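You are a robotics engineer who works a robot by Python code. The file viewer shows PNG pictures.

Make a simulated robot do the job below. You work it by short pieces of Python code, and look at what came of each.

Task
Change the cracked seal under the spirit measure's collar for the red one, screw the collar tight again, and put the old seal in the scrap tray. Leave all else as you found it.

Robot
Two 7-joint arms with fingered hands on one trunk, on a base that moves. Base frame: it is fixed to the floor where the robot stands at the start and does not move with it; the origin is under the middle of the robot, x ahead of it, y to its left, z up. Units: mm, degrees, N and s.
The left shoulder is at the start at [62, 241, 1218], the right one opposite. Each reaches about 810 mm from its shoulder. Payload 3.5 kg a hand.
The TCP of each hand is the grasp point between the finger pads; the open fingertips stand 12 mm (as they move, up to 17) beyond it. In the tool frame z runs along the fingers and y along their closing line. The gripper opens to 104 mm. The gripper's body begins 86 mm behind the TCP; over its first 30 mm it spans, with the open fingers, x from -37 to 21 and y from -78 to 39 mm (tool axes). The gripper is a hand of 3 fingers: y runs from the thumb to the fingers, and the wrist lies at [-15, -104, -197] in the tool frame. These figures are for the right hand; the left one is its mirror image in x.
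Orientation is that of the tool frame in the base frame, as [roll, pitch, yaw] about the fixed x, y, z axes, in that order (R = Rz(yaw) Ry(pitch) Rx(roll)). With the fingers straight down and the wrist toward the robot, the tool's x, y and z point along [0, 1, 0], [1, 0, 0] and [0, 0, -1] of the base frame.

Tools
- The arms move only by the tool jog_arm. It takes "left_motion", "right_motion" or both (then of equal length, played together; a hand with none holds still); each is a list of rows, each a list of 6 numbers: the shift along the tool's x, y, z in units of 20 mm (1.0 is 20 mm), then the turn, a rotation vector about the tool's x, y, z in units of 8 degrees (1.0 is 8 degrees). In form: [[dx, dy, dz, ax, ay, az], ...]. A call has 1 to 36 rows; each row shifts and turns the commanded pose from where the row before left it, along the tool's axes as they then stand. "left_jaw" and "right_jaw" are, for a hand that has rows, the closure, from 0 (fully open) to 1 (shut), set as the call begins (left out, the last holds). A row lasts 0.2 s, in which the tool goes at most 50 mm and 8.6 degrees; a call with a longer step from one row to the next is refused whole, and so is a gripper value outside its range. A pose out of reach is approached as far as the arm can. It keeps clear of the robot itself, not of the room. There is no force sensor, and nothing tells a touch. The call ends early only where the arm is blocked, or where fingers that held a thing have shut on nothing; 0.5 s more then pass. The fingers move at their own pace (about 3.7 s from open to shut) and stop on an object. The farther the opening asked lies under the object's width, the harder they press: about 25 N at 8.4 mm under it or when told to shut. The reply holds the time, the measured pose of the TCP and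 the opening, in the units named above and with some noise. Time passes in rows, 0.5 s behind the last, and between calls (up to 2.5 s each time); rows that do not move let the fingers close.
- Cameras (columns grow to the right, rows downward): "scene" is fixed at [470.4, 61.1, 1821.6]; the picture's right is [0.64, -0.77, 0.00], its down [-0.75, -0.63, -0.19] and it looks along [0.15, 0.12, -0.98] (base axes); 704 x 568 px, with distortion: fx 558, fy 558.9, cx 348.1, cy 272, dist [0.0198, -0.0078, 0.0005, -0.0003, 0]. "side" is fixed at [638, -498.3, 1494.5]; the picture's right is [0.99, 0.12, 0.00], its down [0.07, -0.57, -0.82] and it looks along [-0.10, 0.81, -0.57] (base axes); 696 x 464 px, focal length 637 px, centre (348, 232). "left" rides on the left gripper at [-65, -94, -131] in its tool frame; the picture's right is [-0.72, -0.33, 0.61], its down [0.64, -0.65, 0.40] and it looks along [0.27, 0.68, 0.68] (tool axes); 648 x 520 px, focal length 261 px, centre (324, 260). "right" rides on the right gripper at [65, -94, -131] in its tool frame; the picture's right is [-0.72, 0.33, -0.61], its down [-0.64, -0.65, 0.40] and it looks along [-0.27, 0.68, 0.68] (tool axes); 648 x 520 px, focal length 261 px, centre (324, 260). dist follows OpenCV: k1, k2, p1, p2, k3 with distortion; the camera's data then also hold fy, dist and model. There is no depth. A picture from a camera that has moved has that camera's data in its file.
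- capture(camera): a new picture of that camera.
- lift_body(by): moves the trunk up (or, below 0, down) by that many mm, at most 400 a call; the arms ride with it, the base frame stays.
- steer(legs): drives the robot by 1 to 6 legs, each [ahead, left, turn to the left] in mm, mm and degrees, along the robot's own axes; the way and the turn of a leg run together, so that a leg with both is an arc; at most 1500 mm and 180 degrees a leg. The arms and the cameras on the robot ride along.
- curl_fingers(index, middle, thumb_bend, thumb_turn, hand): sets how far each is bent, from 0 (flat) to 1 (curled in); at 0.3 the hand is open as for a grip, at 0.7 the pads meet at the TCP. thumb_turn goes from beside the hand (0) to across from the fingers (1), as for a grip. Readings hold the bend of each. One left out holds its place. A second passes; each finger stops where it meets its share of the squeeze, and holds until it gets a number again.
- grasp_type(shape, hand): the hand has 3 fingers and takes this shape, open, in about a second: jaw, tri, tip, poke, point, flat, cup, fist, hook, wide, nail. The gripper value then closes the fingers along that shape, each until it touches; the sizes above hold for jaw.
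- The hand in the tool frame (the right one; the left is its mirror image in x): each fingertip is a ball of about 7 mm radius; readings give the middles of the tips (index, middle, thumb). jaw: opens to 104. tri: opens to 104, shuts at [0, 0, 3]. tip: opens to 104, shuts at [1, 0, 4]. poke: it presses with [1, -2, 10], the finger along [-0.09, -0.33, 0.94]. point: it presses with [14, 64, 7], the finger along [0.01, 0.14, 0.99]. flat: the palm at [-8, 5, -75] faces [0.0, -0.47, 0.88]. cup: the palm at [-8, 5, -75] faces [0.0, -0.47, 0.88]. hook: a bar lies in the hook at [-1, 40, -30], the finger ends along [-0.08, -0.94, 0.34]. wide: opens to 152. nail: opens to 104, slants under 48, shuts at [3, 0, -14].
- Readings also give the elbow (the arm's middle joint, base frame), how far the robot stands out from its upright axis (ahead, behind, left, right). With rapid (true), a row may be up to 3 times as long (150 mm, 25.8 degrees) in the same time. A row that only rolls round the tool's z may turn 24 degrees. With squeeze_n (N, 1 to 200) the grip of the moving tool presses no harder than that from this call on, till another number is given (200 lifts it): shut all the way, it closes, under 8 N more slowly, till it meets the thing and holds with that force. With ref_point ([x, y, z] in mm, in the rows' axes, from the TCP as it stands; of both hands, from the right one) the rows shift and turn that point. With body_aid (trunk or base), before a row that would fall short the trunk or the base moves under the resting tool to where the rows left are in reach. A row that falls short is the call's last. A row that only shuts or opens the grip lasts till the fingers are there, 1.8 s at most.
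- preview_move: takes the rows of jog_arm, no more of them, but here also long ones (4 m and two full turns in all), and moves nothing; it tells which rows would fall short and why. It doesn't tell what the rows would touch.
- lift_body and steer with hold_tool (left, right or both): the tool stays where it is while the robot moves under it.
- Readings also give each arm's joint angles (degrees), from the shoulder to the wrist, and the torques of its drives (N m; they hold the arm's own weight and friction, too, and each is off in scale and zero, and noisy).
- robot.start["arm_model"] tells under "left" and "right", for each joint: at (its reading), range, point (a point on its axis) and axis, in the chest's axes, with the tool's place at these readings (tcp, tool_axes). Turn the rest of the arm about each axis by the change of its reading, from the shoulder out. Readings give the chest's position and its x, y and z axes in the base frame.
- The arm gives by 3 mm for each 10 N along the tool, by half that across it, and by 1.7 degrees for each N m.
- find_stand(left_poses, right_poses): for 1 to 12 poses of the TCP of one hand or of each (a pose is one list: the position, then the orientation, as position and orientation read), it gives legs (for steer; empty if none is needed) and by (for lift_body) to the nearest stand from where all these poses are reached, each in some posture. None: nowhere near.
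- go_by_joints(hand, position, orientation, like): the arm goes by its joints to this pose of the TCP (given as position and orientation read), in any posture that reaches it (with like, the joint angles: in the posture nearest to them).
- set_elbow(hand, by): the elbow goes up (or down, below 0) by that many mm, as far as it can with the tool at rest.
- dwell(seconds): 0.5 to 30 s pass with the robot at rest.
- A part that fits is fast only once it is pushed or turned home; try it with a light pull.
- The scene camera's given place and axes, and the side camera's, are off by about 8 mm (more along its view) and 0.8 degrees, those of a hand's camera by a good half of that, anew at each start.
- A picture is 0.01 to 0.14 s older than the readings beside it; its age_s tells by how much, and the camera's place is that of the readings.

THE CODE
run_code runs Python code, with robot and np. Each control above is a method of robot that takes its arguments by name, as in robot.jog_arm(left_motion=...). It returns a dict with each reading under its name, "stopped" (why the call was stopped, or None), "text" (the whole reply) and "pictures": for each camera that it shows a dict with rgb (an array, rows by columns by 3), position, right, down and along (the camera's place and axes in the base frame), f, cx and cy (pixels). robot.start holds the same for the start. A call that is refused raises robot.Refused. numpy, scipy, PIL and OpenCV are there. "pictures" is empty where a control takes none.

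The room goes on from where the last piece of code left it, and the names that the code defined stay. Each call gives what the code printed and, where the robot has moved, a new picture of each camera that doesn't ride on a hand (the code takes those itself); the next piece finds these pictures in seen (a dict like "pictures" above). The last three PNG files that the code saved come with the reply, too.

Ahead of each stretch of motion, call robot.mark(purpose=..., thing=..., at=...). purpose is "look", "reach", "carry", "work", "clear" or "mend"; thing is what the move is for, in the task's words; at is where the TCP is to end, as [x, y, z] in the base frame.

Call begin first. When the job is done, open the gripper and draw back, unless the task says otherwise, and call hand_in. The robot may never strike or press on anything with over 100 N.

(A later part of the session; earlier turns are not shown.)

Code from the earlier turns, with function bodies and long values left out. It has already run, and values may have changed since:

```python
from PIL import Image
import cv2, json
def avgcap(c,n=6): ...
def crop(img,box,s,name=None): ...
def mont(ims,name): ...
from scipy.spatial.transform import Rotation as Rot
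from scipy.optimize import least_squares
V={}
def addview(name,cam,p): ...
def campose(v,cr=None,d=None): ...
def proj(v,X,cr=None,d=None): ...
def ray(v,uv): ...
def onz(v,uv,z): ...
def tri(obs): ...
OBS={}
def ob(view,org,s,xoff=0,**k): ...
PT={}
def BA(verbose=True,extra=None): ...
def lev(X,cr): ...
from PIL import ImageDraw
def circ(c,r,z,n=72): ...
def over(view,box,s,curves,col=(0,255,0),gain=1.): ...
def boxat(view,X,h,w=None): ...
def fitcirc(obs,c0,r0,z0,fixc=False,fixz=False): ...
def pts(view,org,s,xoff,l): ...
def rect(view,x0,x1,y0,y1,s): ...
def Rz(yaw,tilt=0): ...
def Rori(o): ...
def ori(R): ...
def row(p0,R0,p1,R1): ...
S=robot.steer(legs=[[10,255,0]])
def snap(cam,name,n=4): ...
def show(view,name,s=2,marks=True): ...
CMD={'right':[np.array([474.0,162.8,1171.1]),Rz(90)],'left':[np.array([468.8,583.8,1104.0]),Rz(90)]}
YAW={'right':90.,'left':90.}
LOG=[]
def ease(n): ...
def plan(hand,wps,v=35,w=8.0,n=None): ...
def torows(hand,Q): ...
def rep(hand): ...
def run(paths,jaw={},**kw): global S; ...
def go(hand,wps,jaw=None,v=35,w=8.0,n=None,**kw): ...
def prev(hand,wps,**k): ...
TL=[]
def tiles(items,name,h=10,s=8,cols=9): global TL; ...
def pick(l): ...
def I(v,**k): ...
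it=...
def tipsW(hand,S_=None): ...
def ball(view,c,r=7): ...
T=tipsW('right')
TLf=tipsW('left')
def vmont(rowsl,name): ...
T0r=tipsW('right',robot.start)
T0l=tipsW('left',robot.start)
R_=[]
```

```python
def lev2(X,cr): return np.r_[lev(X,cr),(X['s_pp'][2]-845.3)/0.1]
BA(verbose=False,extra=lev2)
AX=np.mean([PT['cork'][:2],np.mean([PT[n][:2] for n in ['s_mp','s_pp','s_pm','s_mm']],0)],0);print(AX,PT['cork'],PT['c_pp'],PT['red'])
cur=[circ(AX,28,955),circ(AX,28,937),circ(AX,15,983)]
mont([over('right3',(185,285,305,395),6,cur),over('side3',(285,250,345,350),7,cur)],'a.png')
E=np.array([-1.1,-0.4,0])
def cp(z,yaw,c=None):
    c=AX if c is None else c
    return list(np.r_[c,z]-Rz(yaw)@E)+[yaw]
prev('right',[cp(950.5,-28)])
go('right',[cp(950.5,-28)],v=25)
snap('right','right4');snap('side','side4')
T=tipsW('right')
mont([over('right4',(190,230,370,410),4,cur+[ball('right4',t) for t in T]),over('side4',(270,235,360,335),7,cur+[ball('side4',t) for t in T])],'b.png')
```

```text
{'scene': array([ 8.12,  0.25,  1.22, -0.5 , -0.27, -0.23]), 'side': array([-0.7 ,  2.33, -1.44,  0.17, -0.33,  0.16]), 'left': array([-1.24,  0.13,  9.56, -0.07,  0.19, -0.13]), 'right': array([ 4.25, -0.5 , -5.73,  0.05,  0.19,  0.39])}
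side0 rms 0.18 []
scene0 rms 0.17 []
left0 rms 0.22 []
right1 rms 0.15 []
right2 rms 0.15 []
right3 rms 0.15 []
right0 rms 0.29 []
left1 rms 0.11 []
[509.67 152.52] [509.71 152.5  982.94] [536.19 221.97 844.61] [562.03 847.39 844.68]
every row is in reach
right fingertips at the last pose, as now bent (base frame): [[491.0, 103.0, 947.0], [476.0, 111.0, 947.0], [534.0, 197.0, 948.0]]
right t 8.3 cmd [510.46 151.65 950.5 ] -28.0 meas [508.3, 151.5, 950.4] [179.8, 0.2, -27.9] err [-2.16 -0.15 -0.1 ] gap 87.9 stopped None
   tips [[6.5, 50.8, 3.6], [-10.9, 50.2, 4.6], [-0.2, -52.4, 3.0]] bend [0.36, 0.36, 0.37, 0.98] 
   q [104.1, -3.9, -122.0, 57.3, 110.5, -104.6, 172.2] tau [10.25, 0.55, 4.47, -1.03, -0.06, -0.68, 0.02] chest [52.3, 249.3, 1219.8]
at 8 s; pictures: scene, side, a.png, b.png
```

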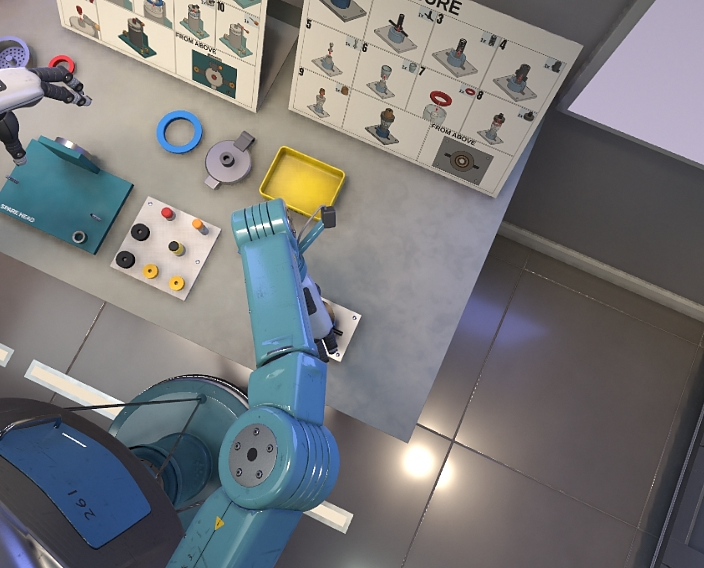

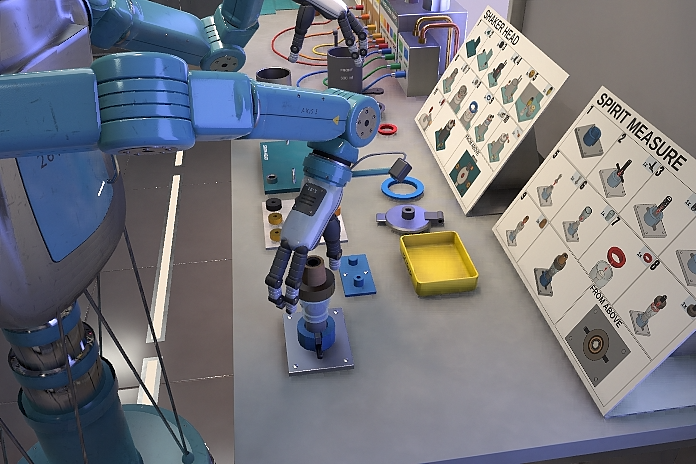

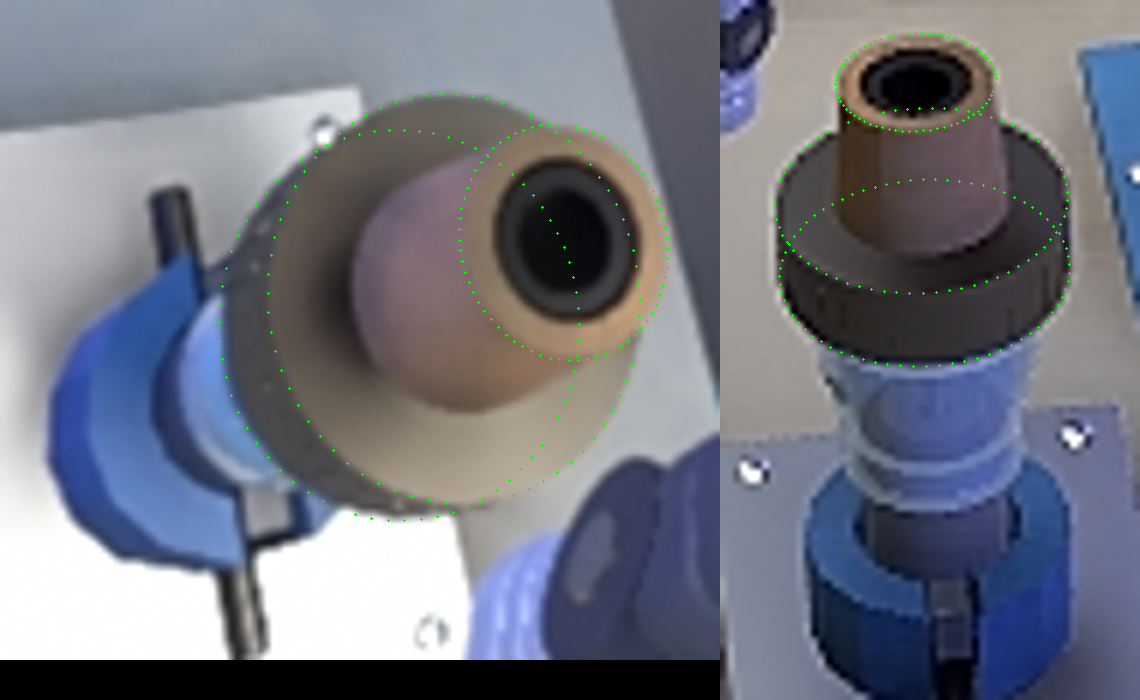

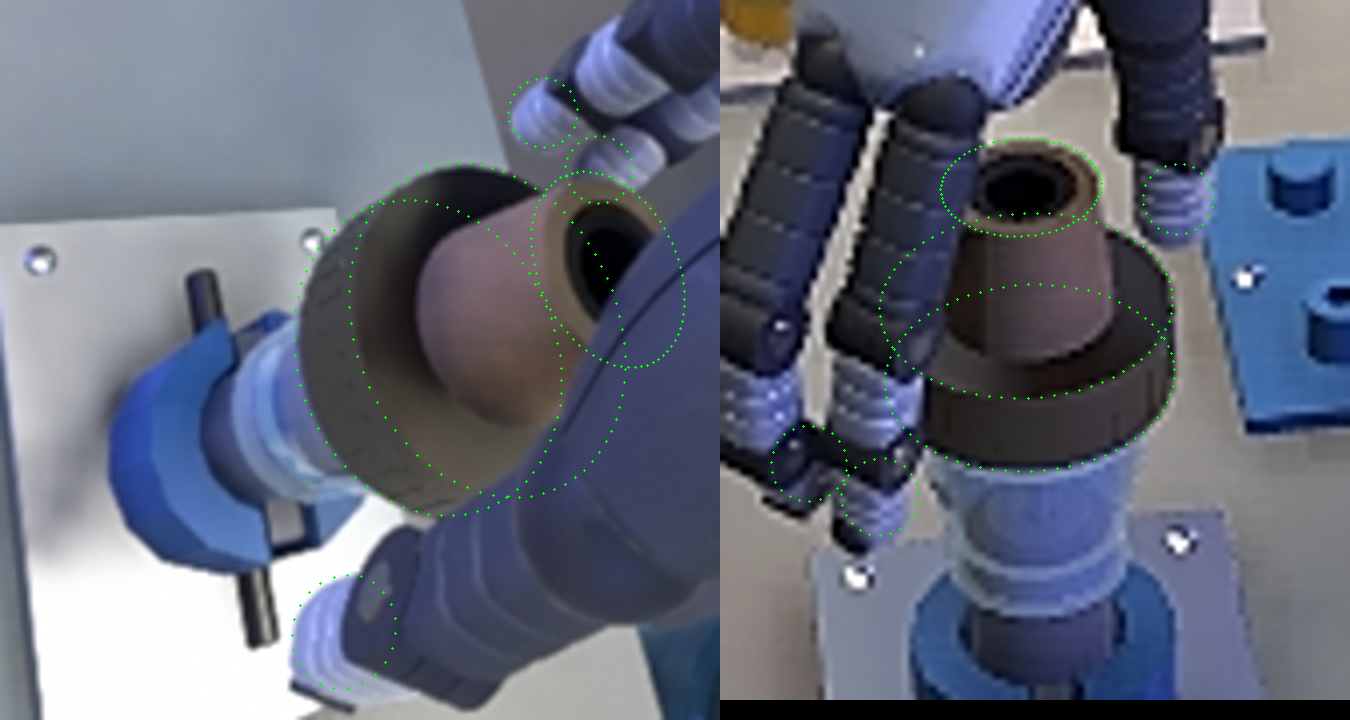

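```python
CMD['right'][0]+=np.array([-1.0,0,0])
q=cp(950.5,-28)
run({'right':np.array([q]*7)},{'right':1.0})
snap('right','right5');snap('side','side5')
T=tipsW('right')
print([ (np.linalg.norm(t[:2]-AX).round(1),t[2].round(1)) for t in T])
mont([over('right5',(190,230,370,410),4,cur),over('side5',(270,235,360,335),7,cur)],'b.png')
prev('right',[cp(950.5,y) for y in range(-20,301,10)],w=20)
```

```text
right t 10.2 cmd [510.46 151.65 950.5 ] -28.0 meas [510.4, 151.1, 952.1] [179.8, 0.2, -27.9] err [-0.06 -0.55  1.6 ] gap 50.5 stopped None
   tips [[6.0, 31.5, 4.0], [-10.7, 30.3, 3.6], [-0.3, -36.4, 3.6]] bend [0.51, 0.52, 0.49, 1.0] 
   q [103.0, -3.4, -119.8, 56.9, 108.2, -105.9, 172.3] tau [10.19, 0.07, 4.63, -1.23, -0.08, -0.74, -0.04] chest [52.3, 249.3, 1219.6]
[(np.float64(33.2), np.float64(948.2)), (np.float64(32.6), np.float64(948.6)), (np.float64(35.5), np.float64(948.4))]
every row is in reach
right fingertips at the last pose, as now bent (base frame): [[487.0, 130.0, 947.0], [479.0, 146.0, 947.0], [542.0, 169.0, 948.0]]
at 10 s; pictures: scene, side, b.png
```

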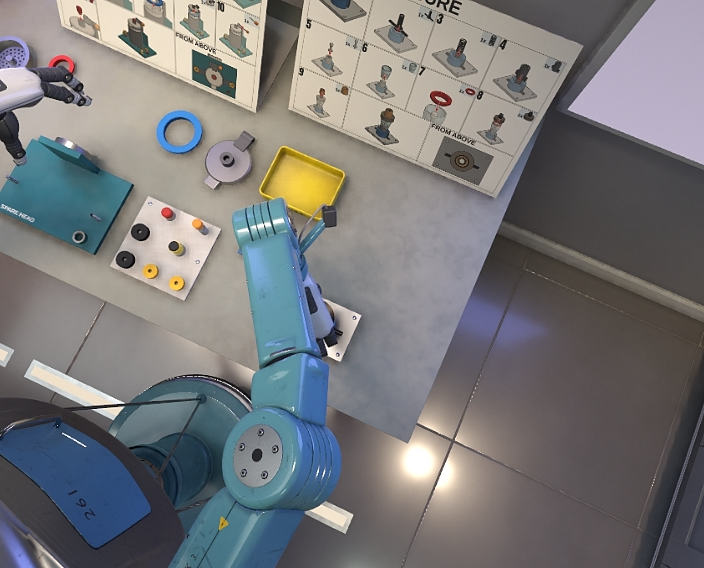

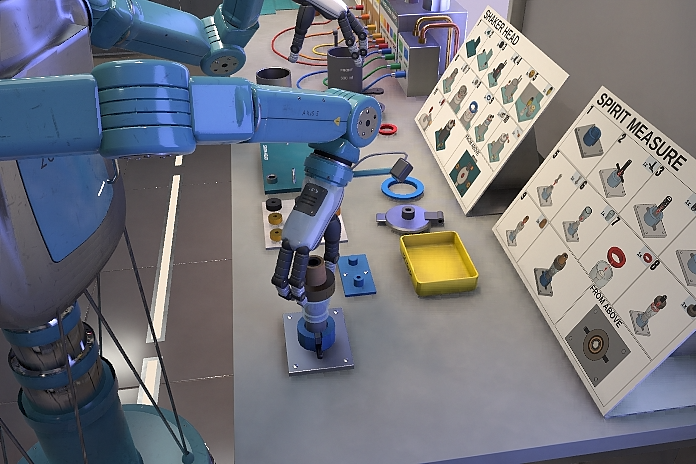

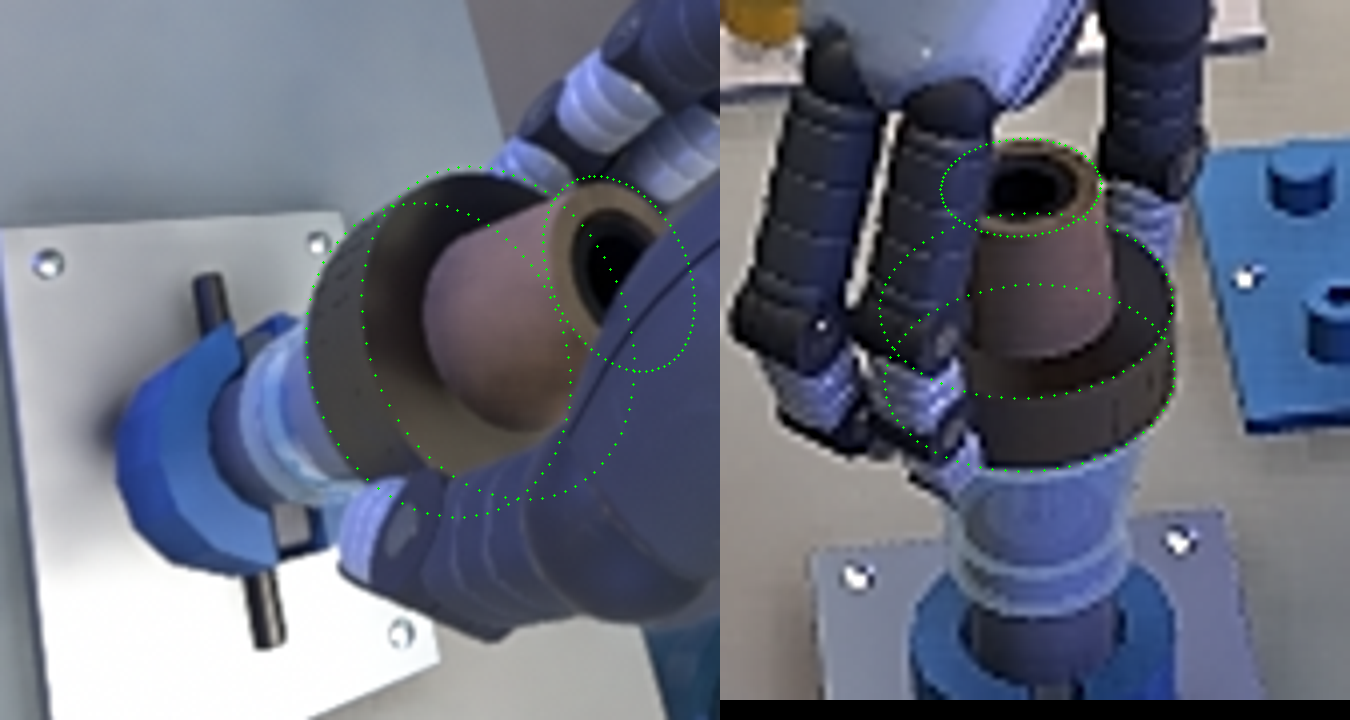

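```python
robot.mark(purpose='work',thing="spirit measure's collar",at=[510,152,955])
def screw(y1,z1,step=8.0,jaw=None,**kw):
    y0=YAW['right'];z0=CMD['right'][0][2];n=1
    while np.diff(np.r_[0,ease(n)]).max()*abs(y1-y0)>step: n+=1
    run({'right':np.array([cp(z0+(z1-z0)*t,y0+(y1-y0)*t) for t in ease(n)])},{} if jaw is None else {'right':jaw},**kw)
screw(80,952.2,8.4)
snap('right','right6');snap('side','side6')
vmont([[over('right5',(210,250,350,390),5,[],gain=1.6),over('side5',(270,240,360,370),5.4,[])],[over('right6',(210,250,350,390),5,[],gain=1.6),over('side6',(270,240,360,370),5.4,cur)]],'b.png')
```

```text
right t 13.5 cmd [510.26 153.53 952.2 ] 80.0 meas [510.6, 154.1, 952.6] [179.4, 0.2, 79.9] err [0.34 0.57 0.4 ] gap 42.4 stopped None
   tips [[6.1, 30.1, 3.5], [-11.6, 29.8, 3.9], [-0.8, -32.9, 2.6]] bend [0.52, 0.53, 0.55, 1.0] 
   q [111.8, 23.0, -120.9, 112.8, 54.2, -71.2, 111.4] tau [8.76, -0.48, 7.23, 0.07, -0.22, 0.15, -0.05] chest [53.1, 250.2, 1219.9]
at 13 s; pictures: scene, side, b.png
```

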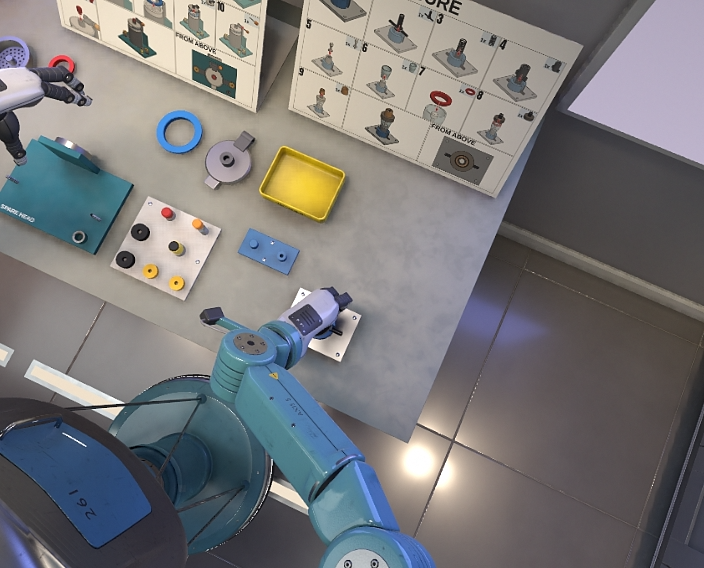

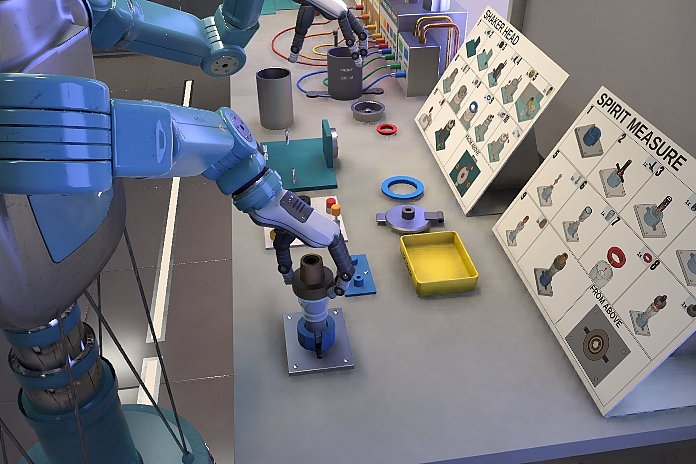

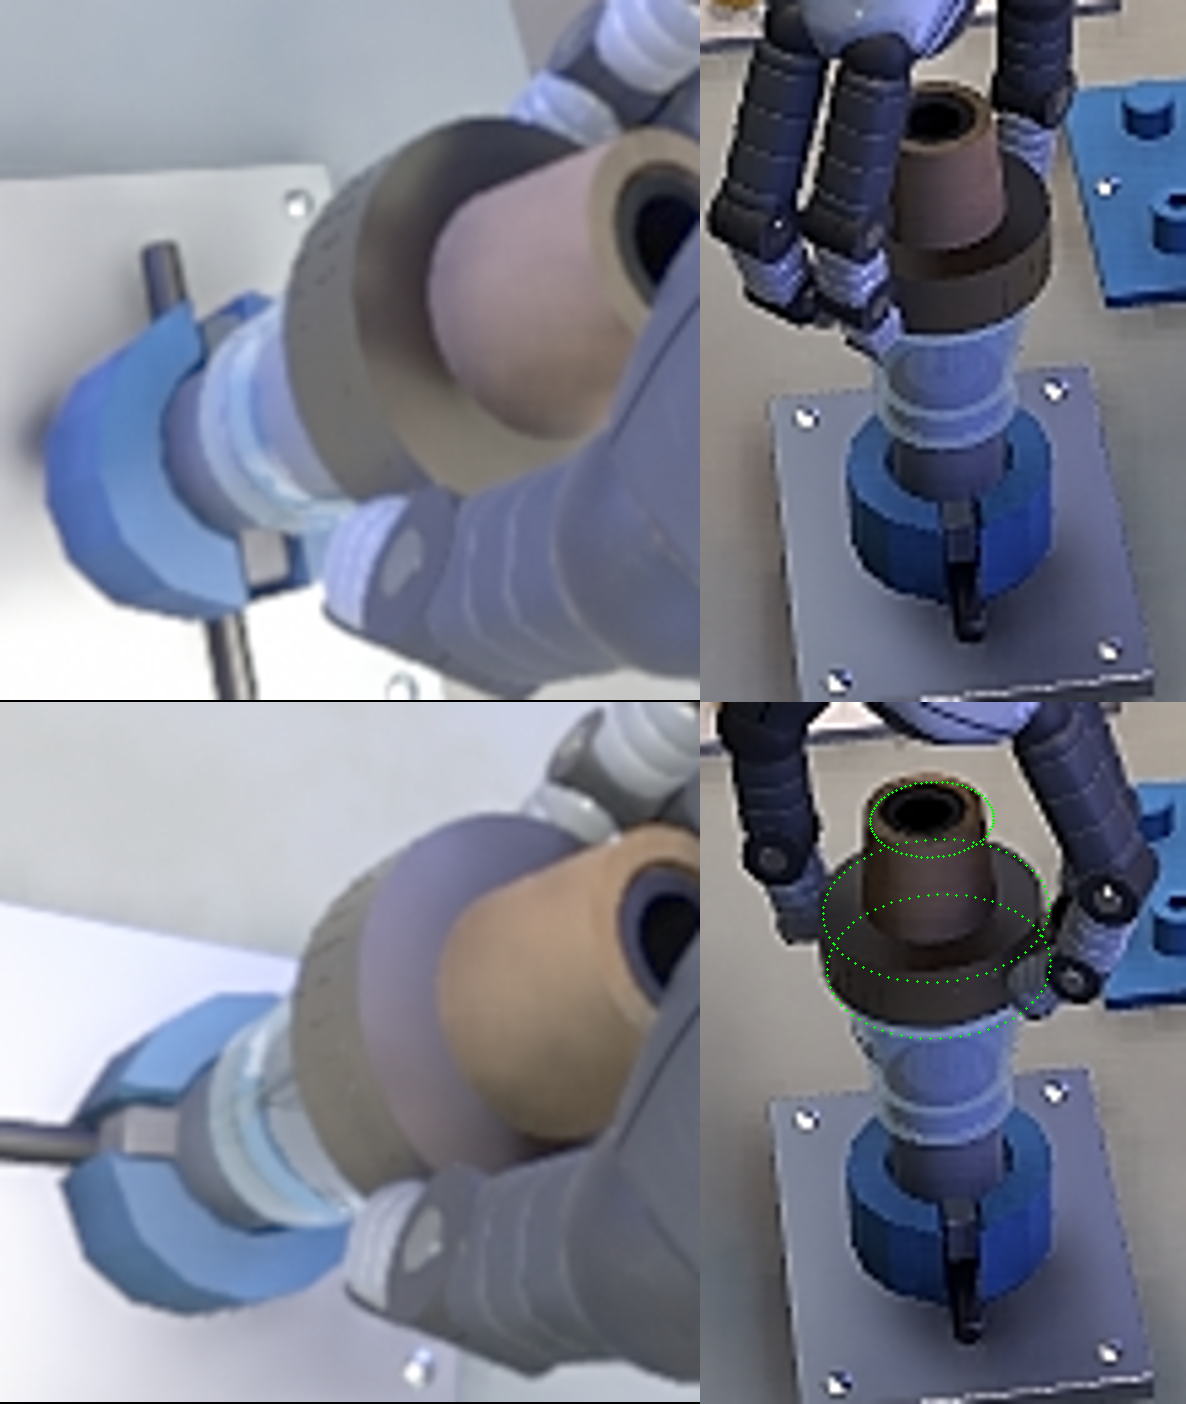

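```python
snap('left','left6');snap('scene','scene6')
b=(285,248,345,362)
mont([over('side3',b,9,[],gain=1.5),over('side5',b,9,[],gain=1.5),over('side6',b,9,[],gain=1.5)],'a.png')
d=np.abs(V['side6']['rgb']-V['side3']['rgb'])*3
mont([crop(d,b,9),over('right6',(215,255,375,385),7,cur,gain=1.3)],'b.png')
```

```text
at 13 s; pictures: a.png, b.png
```

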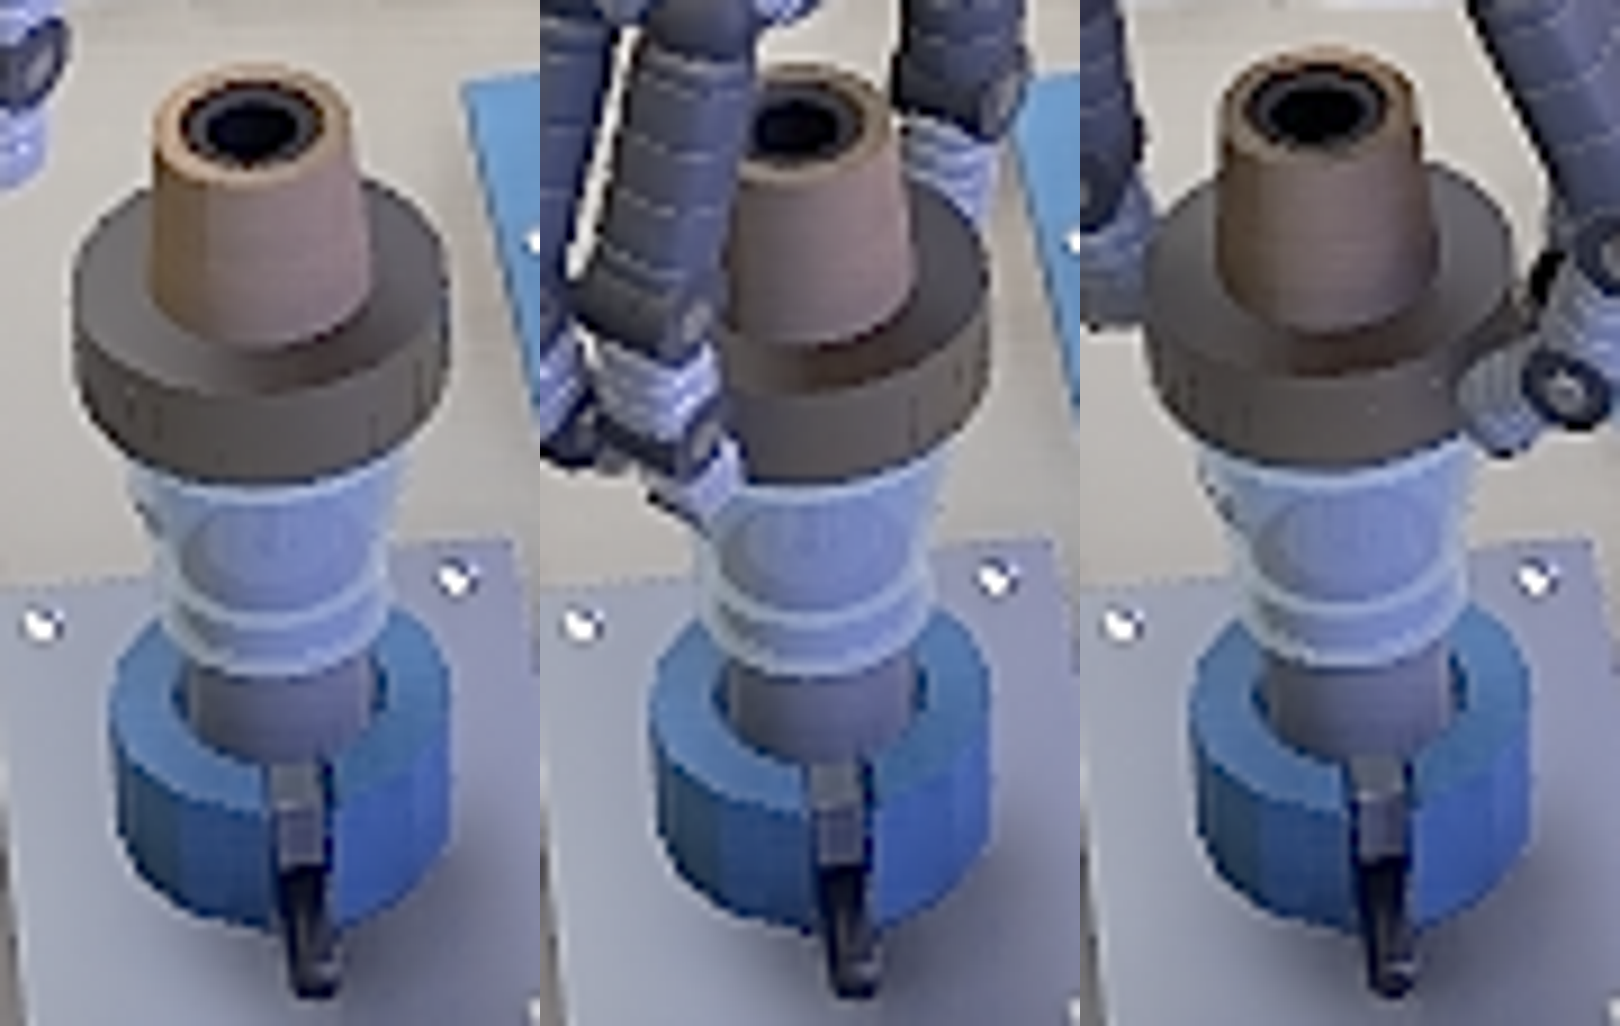

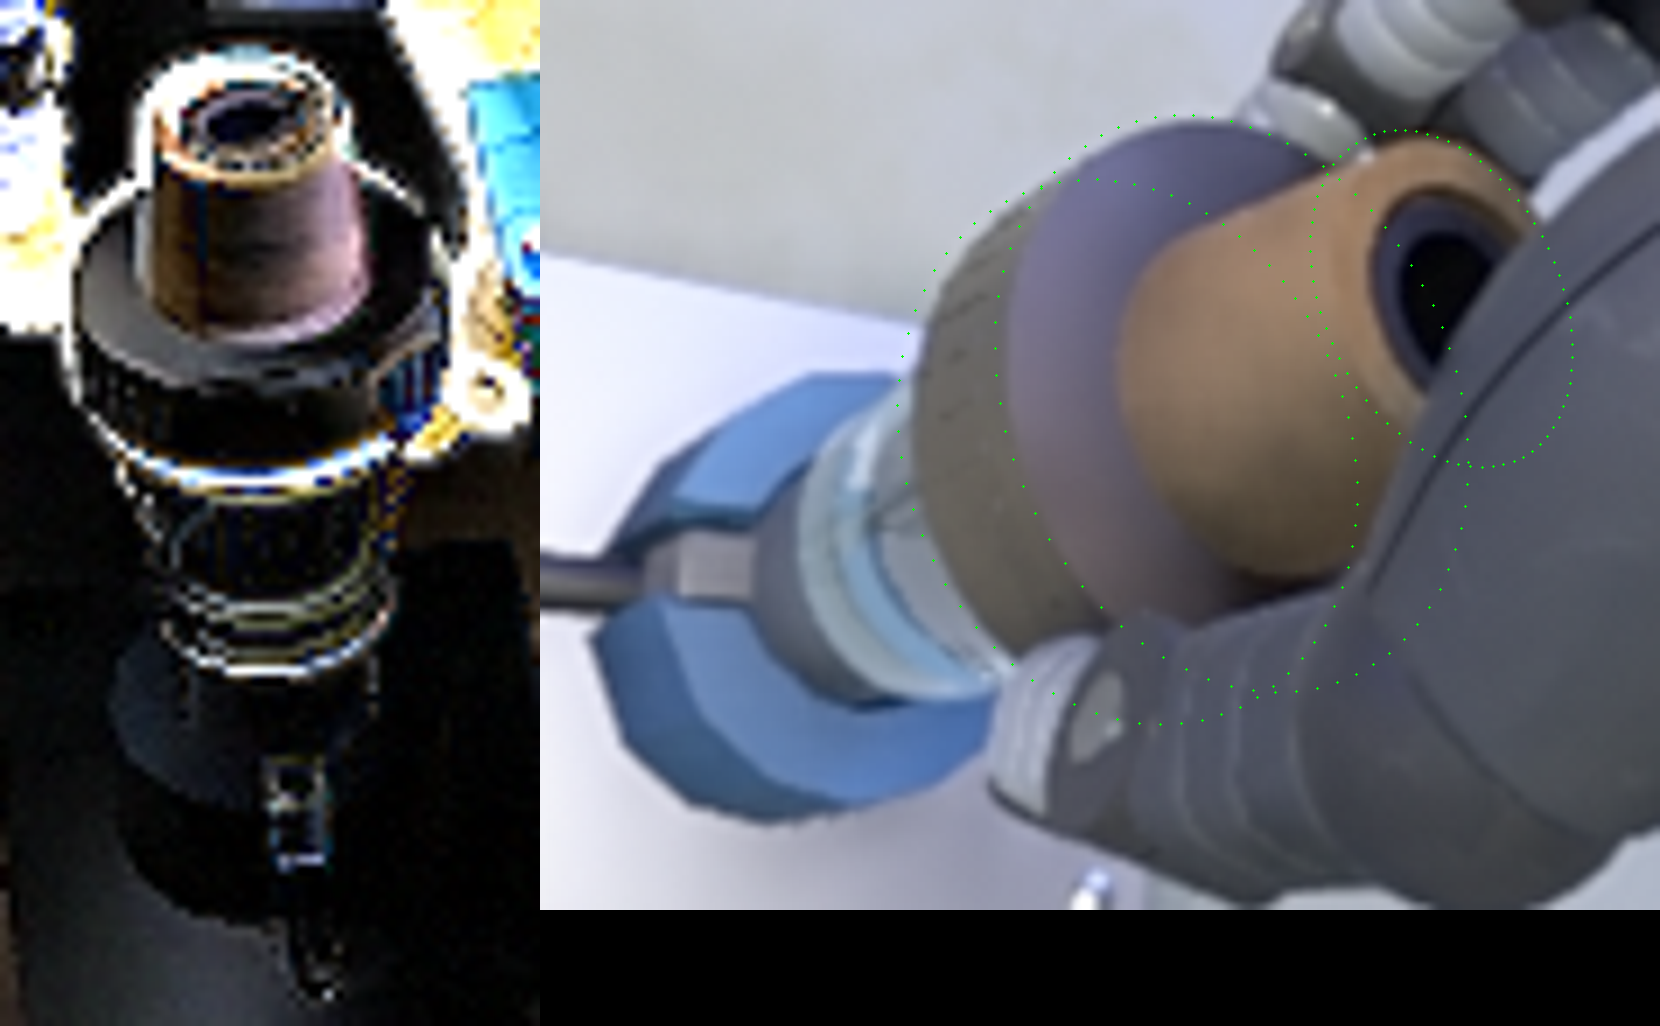

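```python
from scipy.ndimage import map_coordinates, gaussian_filter
def circ3(c,r,R=np.eye(3),n=360,a0=0,a1=360):
    a=np.radians(np.linspace(a0,a1,n+1));return np.array(c)+np.stack([r*np.cos(a),r*np.sin(a),0*a],1)@R.T
def cdist(view,C,uv):
    p=proj(view,C);uv=np.atleast_2d(uv);i=np.argmin(((uv[:,None]-p[None,:-1])**2).sum(2),1)
    t=p[i+1]-p[i];t/=np.linalg.norm(t,axis=1)[:,None];n=np.stack([t[:,1],-t[:,0]],1)
    return ((uv-p[i])*n).sum(1),n
def snapedge(view,uv,n,w=1.5):
    im=V[view]['rgb'];out=[]
    s=np.arange(-w-.5,w+.501,0.1)
    for u,nn in zip(uv,n):
        tt=np.array([-nn[1],nn[0]]);prof=0
        for k in(-1,0,1):
            q=u+np.outer(s,nn)+k*tt-0.5
            prof=prof+np.stack([map_coordinates(im[...,c],[q[:,1],q[:,0]],order=1) for c in range(3)],1)
        g=np.linalg.norm(prof[10:]-prof[:-10],axis=1);ss=s[5:-5]
        wgt=np.clip(g-0.7*g.max(),0,None);out.append(u+nn*(wgt@ss/wgt.sum()))
    return np.array(out)
def px(org,s,l,off=(0,0)): return np.array(org)+(np.array(l,float)-off)/s
def fitm(model,x0,groups,prior=None,w=1.5):
    """groups: (view,key,uv); model(x)->{key:curve}"""
    x=np.array(x0,float);G=groups
    for it in range(2 if w else 1):
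        def f(x):
            M=model(x);r=[cdist(v,M[k],uv)[0]/0.3 for v,k,uv in G]
            if prior is not None: r.append((x-x0)/np.array(prior))
            return np.concatenate(r)
        s=least_squares(f,x,loss='soft_l1',diff_step=None,x_scale=1.);x=s.x
        if w and it==0:
            M=model(x);G=[(v,k,snapedge(v,uv,cdist(v,M[k],uv)[1],w)) for v,k,uv in groups]
    sd=np.sqrt(np.diag(np.linalg.pinv(s.jac.T@s.jac)))
    print('fit',x,'sd',sd,'rms px',(np.sqrt(np.mean(s.fun**2))*.3).round(2));return x
def toolpose(view):
    return TP[view]
def collarM(x):
    R=Rot.from_rotvec(np.radians([x[3],x[4],0])).as_matrix();c=x[:3]
    return {'top':circ3(c,28,R),'bot':circ3(c-R[:,2]*17.5,28,R),'cork':circ3(c+R[:,2]*28,15,R),'stem':circ3(c+R[:,2]*28,10.5,R),'corkb':circ3(c,16.8,R)}
g=[('right6','top',px((215,255),7,[(1012,300),(1008,380),(1030,480),(1075,570),(1045,205),(1110,138),(1190,119),(1270,135)],(540,0))),
('right6','bot',px((215,255),7,[(925,335),(911,420),(920,510),(955,595)],(540,0))),
('right6','stem',px((215,255),7,[(1372,260),(1390,205),(1440,185),(1500,212),(1385,335),(1415,380)],(540,0))),
('side6','stem',px((285,248),9,[(1250,108),(1392,105),(1320,62),(1320,150)],(1080,0))),
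('side6','bot',px((285,248),9,[(1330,468),(1240,452),(1420,452),(1185,420)],(1080,0)))]
x=fitm(collarM,[509,153,957,0,0],g,prior=[9,9,9,2,2])
pT=np.array(S['right_position']);RT=Rori(S['right_orientation']);print('in tool',RT.T@(x[:3]-pT))
mont([over('right6',(215,255,375,385),6,[c[::5] for c in collarM(x).values()]),over('side6',b,7,[c[::5] for c in collarM(x).values()])],'a.png')
```

```text
fit [507.94 152.31 957.76  -0.66  -0.65] sd [0.   0.1  0.13 0.29 0.26] rms px 0.34
in tool [-2.25 -2.25 -5.18]
at 13 s; pictures: a.png
```

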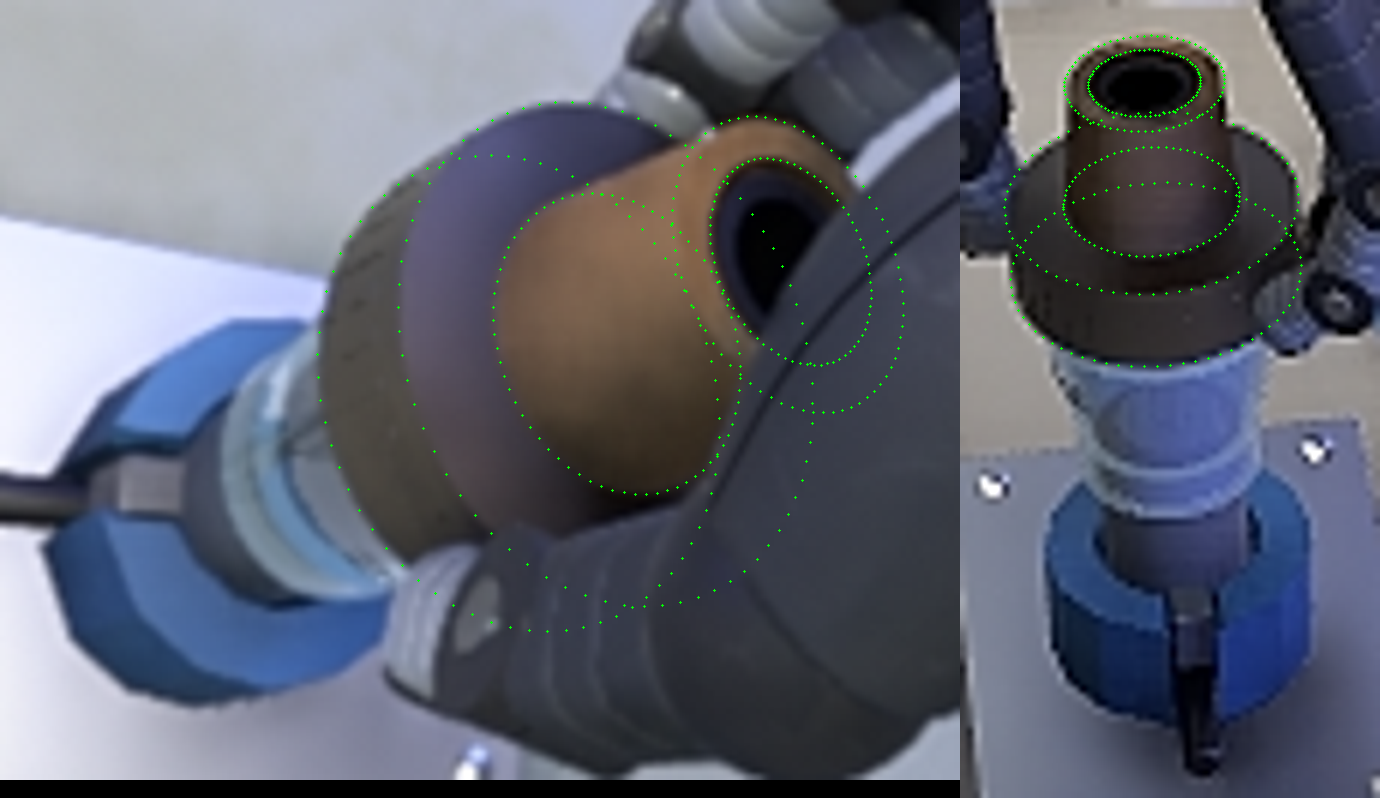

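```python
E=np.array([-2.0,-2.0,0])
screw(296,952.2,8.4)
snap('right','right7');snap('side','side7');snap('scene','scene7')
mont([over('right7',(205,255,375,395),6,cur,gain=1.3),over('side7',b,8,[],gain=1.5),over('side3',b,8,[],gain=1.5)],'a.png')
```

```text
right t 19.3 cmd [508.75 149.84 952.2 ] 296.0 meas [509.7, 149.7, 952.8] [180.0, 0.2, -64.2] err [ 0.95 -0.14  0.6 ] gap 43.1 stopped None
   tips [[6.1, 30.1, 3.5], [-11.6, 29.8, 3.9], [0.1, -34.0, 3.5]] bend [0.53, 0.54, 0.55, 1.0] 
   q [94.4, -2.8, -105.3, 38.4, 110.5, -114.6, -164.2] tau [10.22, -0.58, 2.84, -0.62, -0.01, -1.43, -0.04] chest [52.1, 250.4, 1219.9]
at 19 s; pictures: scene, side, a.png
```

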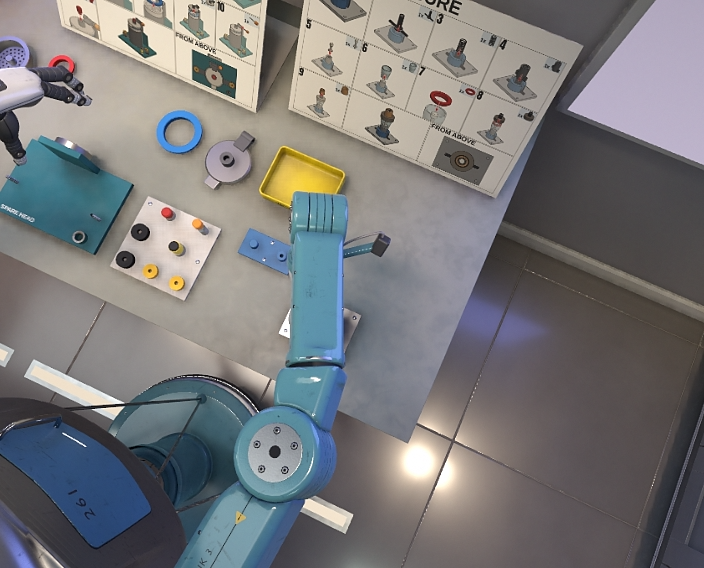

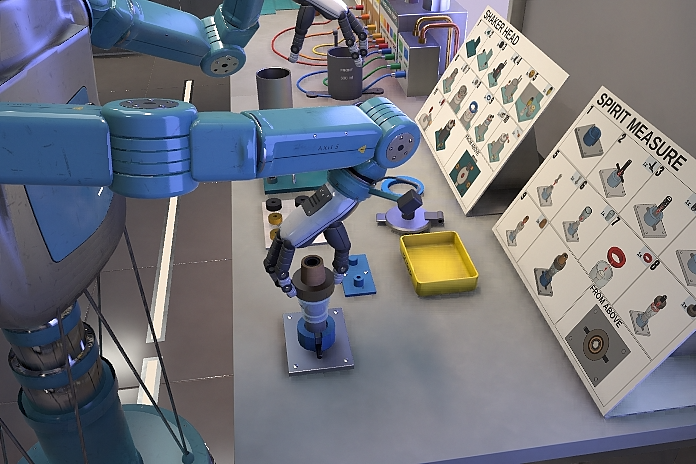

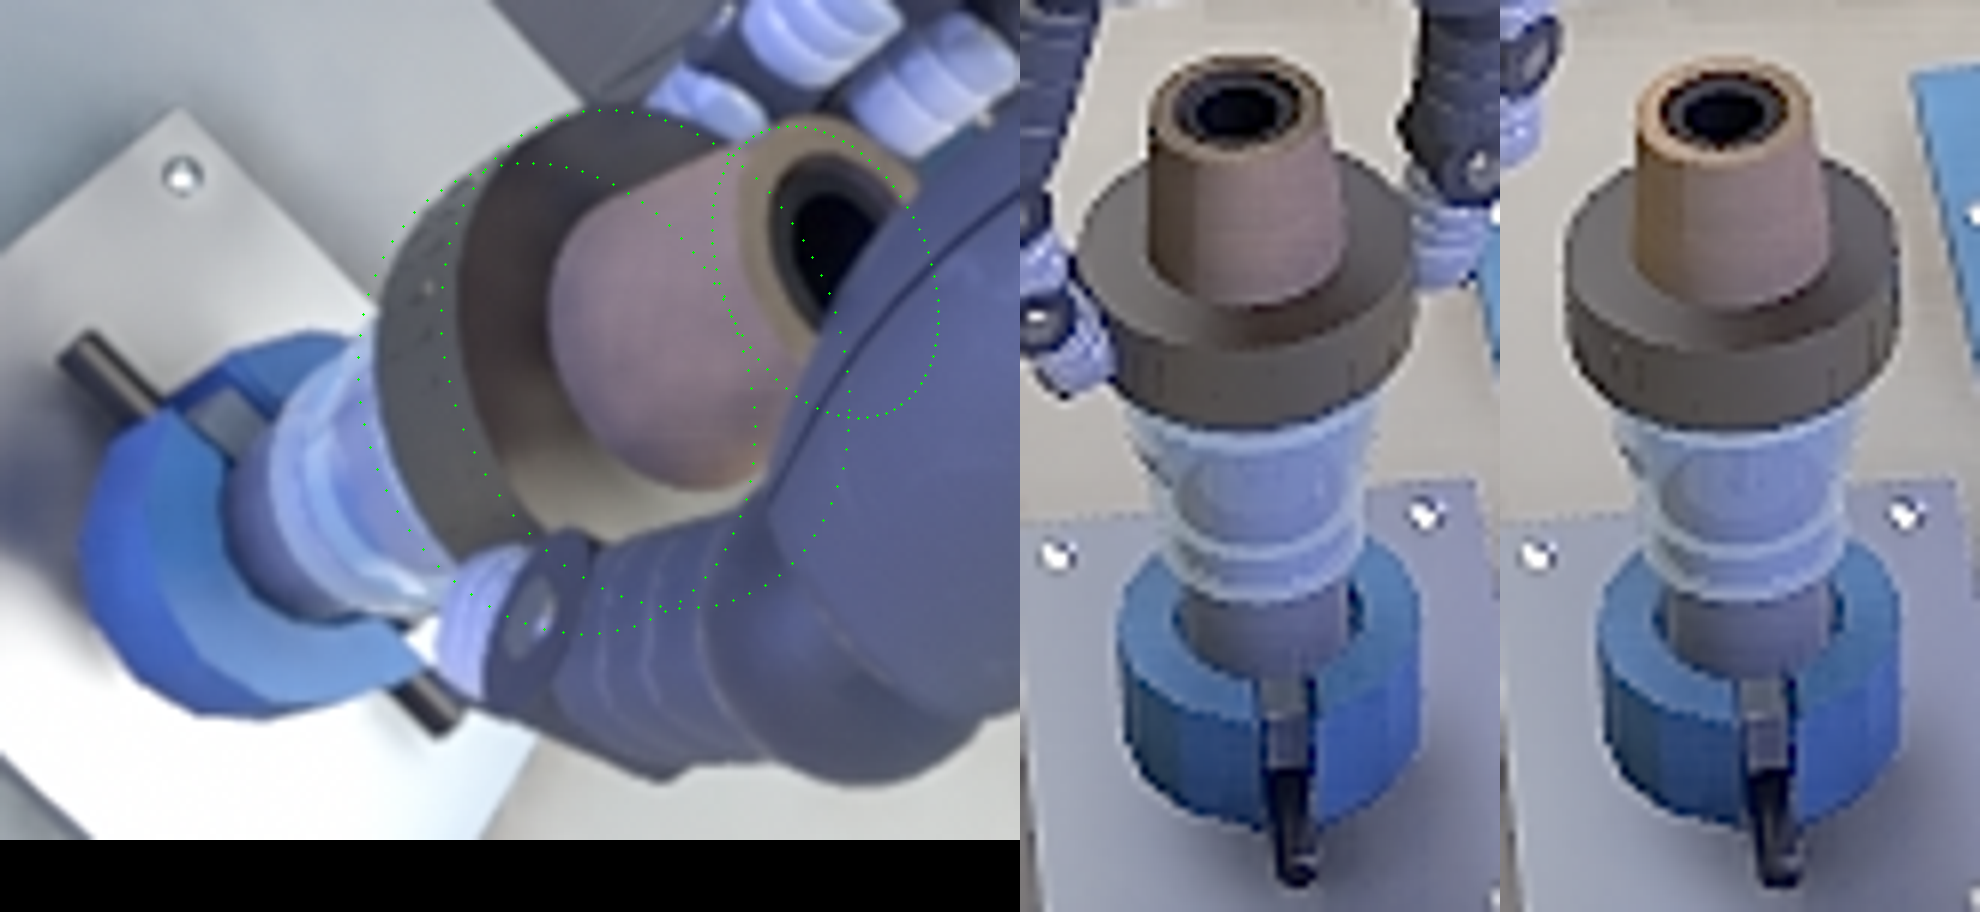

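```python
g=[('right7','top',px((205,255),6,[(458,260),(460,340),(480,420),(520,495),(485,175),(540,125),(620,106),(690,120)])),
('right7','bot',px((205,255),6,[(392,270),(377,350),(385,440),(425,525)])),
('right7','stem',px((205,255),6,[(769,215),(785,168),(828,150),(875,172),(780,275),(805,318)])),
('side7','stem',px((285,248),8,[(1173,112),(1300,110),(1237,70),(1237,149)],(1020,0))),
('side7','bot',px((285,248),8,[(1250,431),(1170,417),(1330,417),(1385,380)],(1020,0)))]
x=fitm(collarM,[509,153,957,0,0],g,prior=[9,9,9,2,2])
pT=np.array(S['right_position']);RT=Rori(S['right_orientation']);print('in tool',RT.T@(x[:3]-pT))
g=[('right5','top',px((210,250),5,[(352,260),(356,340),(380,410),(420,470),(375,185),(430,132),(490,116),(545,128)])),
('right5','bot',px((210,250),5,[(297,250),(283,320),(292,400),(325,470)])),
('right5','stem',px((210,250),5,[(612,220),(625,180),(662,160),(622,275)])),
('side3','stem',px((285,248),8,[(1660,111),(1787,109),(1724,70),(1724,149)],(1500,0))),
('side3','bot',px((285,248),8,[(1735,431),(1655,418),(1815,417),(1870,380)],(1500,0)))]
x=fitm(collarM,[509,153,957,0,0],g,prior=[9,9,9,2,2])
def shift(a,b_,box):
    A=V[a]['rgb'].mean(2).astype(np.float32);B_=V[b_]['rgb'].mean(2).astype(np.float32)
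    W=np.array([[1,0,box[0]],[0,1,box[1]]],np.float32)
    cc,W=cv2.findTransformECC(A[box[1]:box[3],box[0]:box[2]],B_,W,cv2.MOTION_TRANSLATION,(3,100,1e-5),None,1)
    return np.round(W[:,2]-box[:2],2),round(cc,2)
for v in('side5','side6','side7'):
    print(v,'cork',shift('side3',v,(305,257,321,268)),'collar edge',shift('side3',v,(303,297,332,305)),'glass foot',shift('side3',v,(302,314,329,325)),'lug',shift('side3',v,(313,331,323,348)))
```

```text
fit [508.91 152.49 956.71   0.54  -0.85] sd [0.26 0.13 0.37 0.4  0.29] rms px 0.48
in tool [-2.87 -0.5  -3.9 ]
fit [509.53 153.37 954.27   0.32  -1.08] sd [0.11 0.12 0.01 0.4  0.33] rms px 0.28
side5 cork (array([ 0.48, -0.07]), 0.85) collar edge (array([ 0.73, -0.31]), 0.84) glass foot (array([ 0.11, -0.12]), 0.98) lug (array([-0.05, -0.18]), 0.98)
side6 cork (array([-1.59, -1.76]), 0.93) collar edge (array([-1.66, -1.62]), 0.92) glass foot (array([-0.4 , -1.17]), 0.94) lug (array([ 0.04, -0.72]), 0.88)
side7 cork (array([-0.72, -0.35]), 0.92) collar edge (array([-0.85, -0.07]), 0.95) glass foot (array([-0.3 ,  0.16]), 0.96) lug (array([-0.13, -0.2 ]), 0.95)
at 19 s; pictures: none, as the robot has not moved
```

```python
go('right',[cp(956.2,296)],v=2.1)
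snap('right','right8');snap('side','side8')
for v in('side8',):
    print(v,'cork',shift('side7',v,(305,257,321,268)),'collar edge',shift('side7',v,(303,297,332,305)),'glass foot',shift('side3',v,(302,314,329,325)),'lug',shift('side3',v,(313,331,323,348)))
mont([over('right8',(205,255,375,395),6,cur,gain=1.3),over('side8',b,8,[],gain=1.5),over('side7',b,8,[],gain=1.5)],'a.png')
```

```text
right t 20.0 cmd [508.75 149.84 956.2 ] 296.0 meas [509.8, 151.0, 954.7] [-179.7, 0.1, -63.9] err [ 1.05  1.16 -1.5 ] gap 43.1 stopped None
   tips [[6.1, 30.1, 3.5], [-11.6, 29.8, 3.9], [0.1, -34.0, 3.5]] bend [0.53, 0.54, 0.55, 1.0] 
   q [94.8, -2.1, -105.0, 40.1, 110.4, -114.4, -163.5] tau [11.03, 0.4, 4.33, -0.34, 0.34, -1.86, 0.02] chest [52.3, 250.1, 1219.9]
side8 cork (array([-0.57, -0.83]), 0.95) collar edge (array([-0.28, -0.77]), 0.98) glass foot (array([-0.36, -0.48]), 0.92) lug (array([ 0.  , -0.56]), 0.91)
at 20 s; pictures: scene, side, a.png
```

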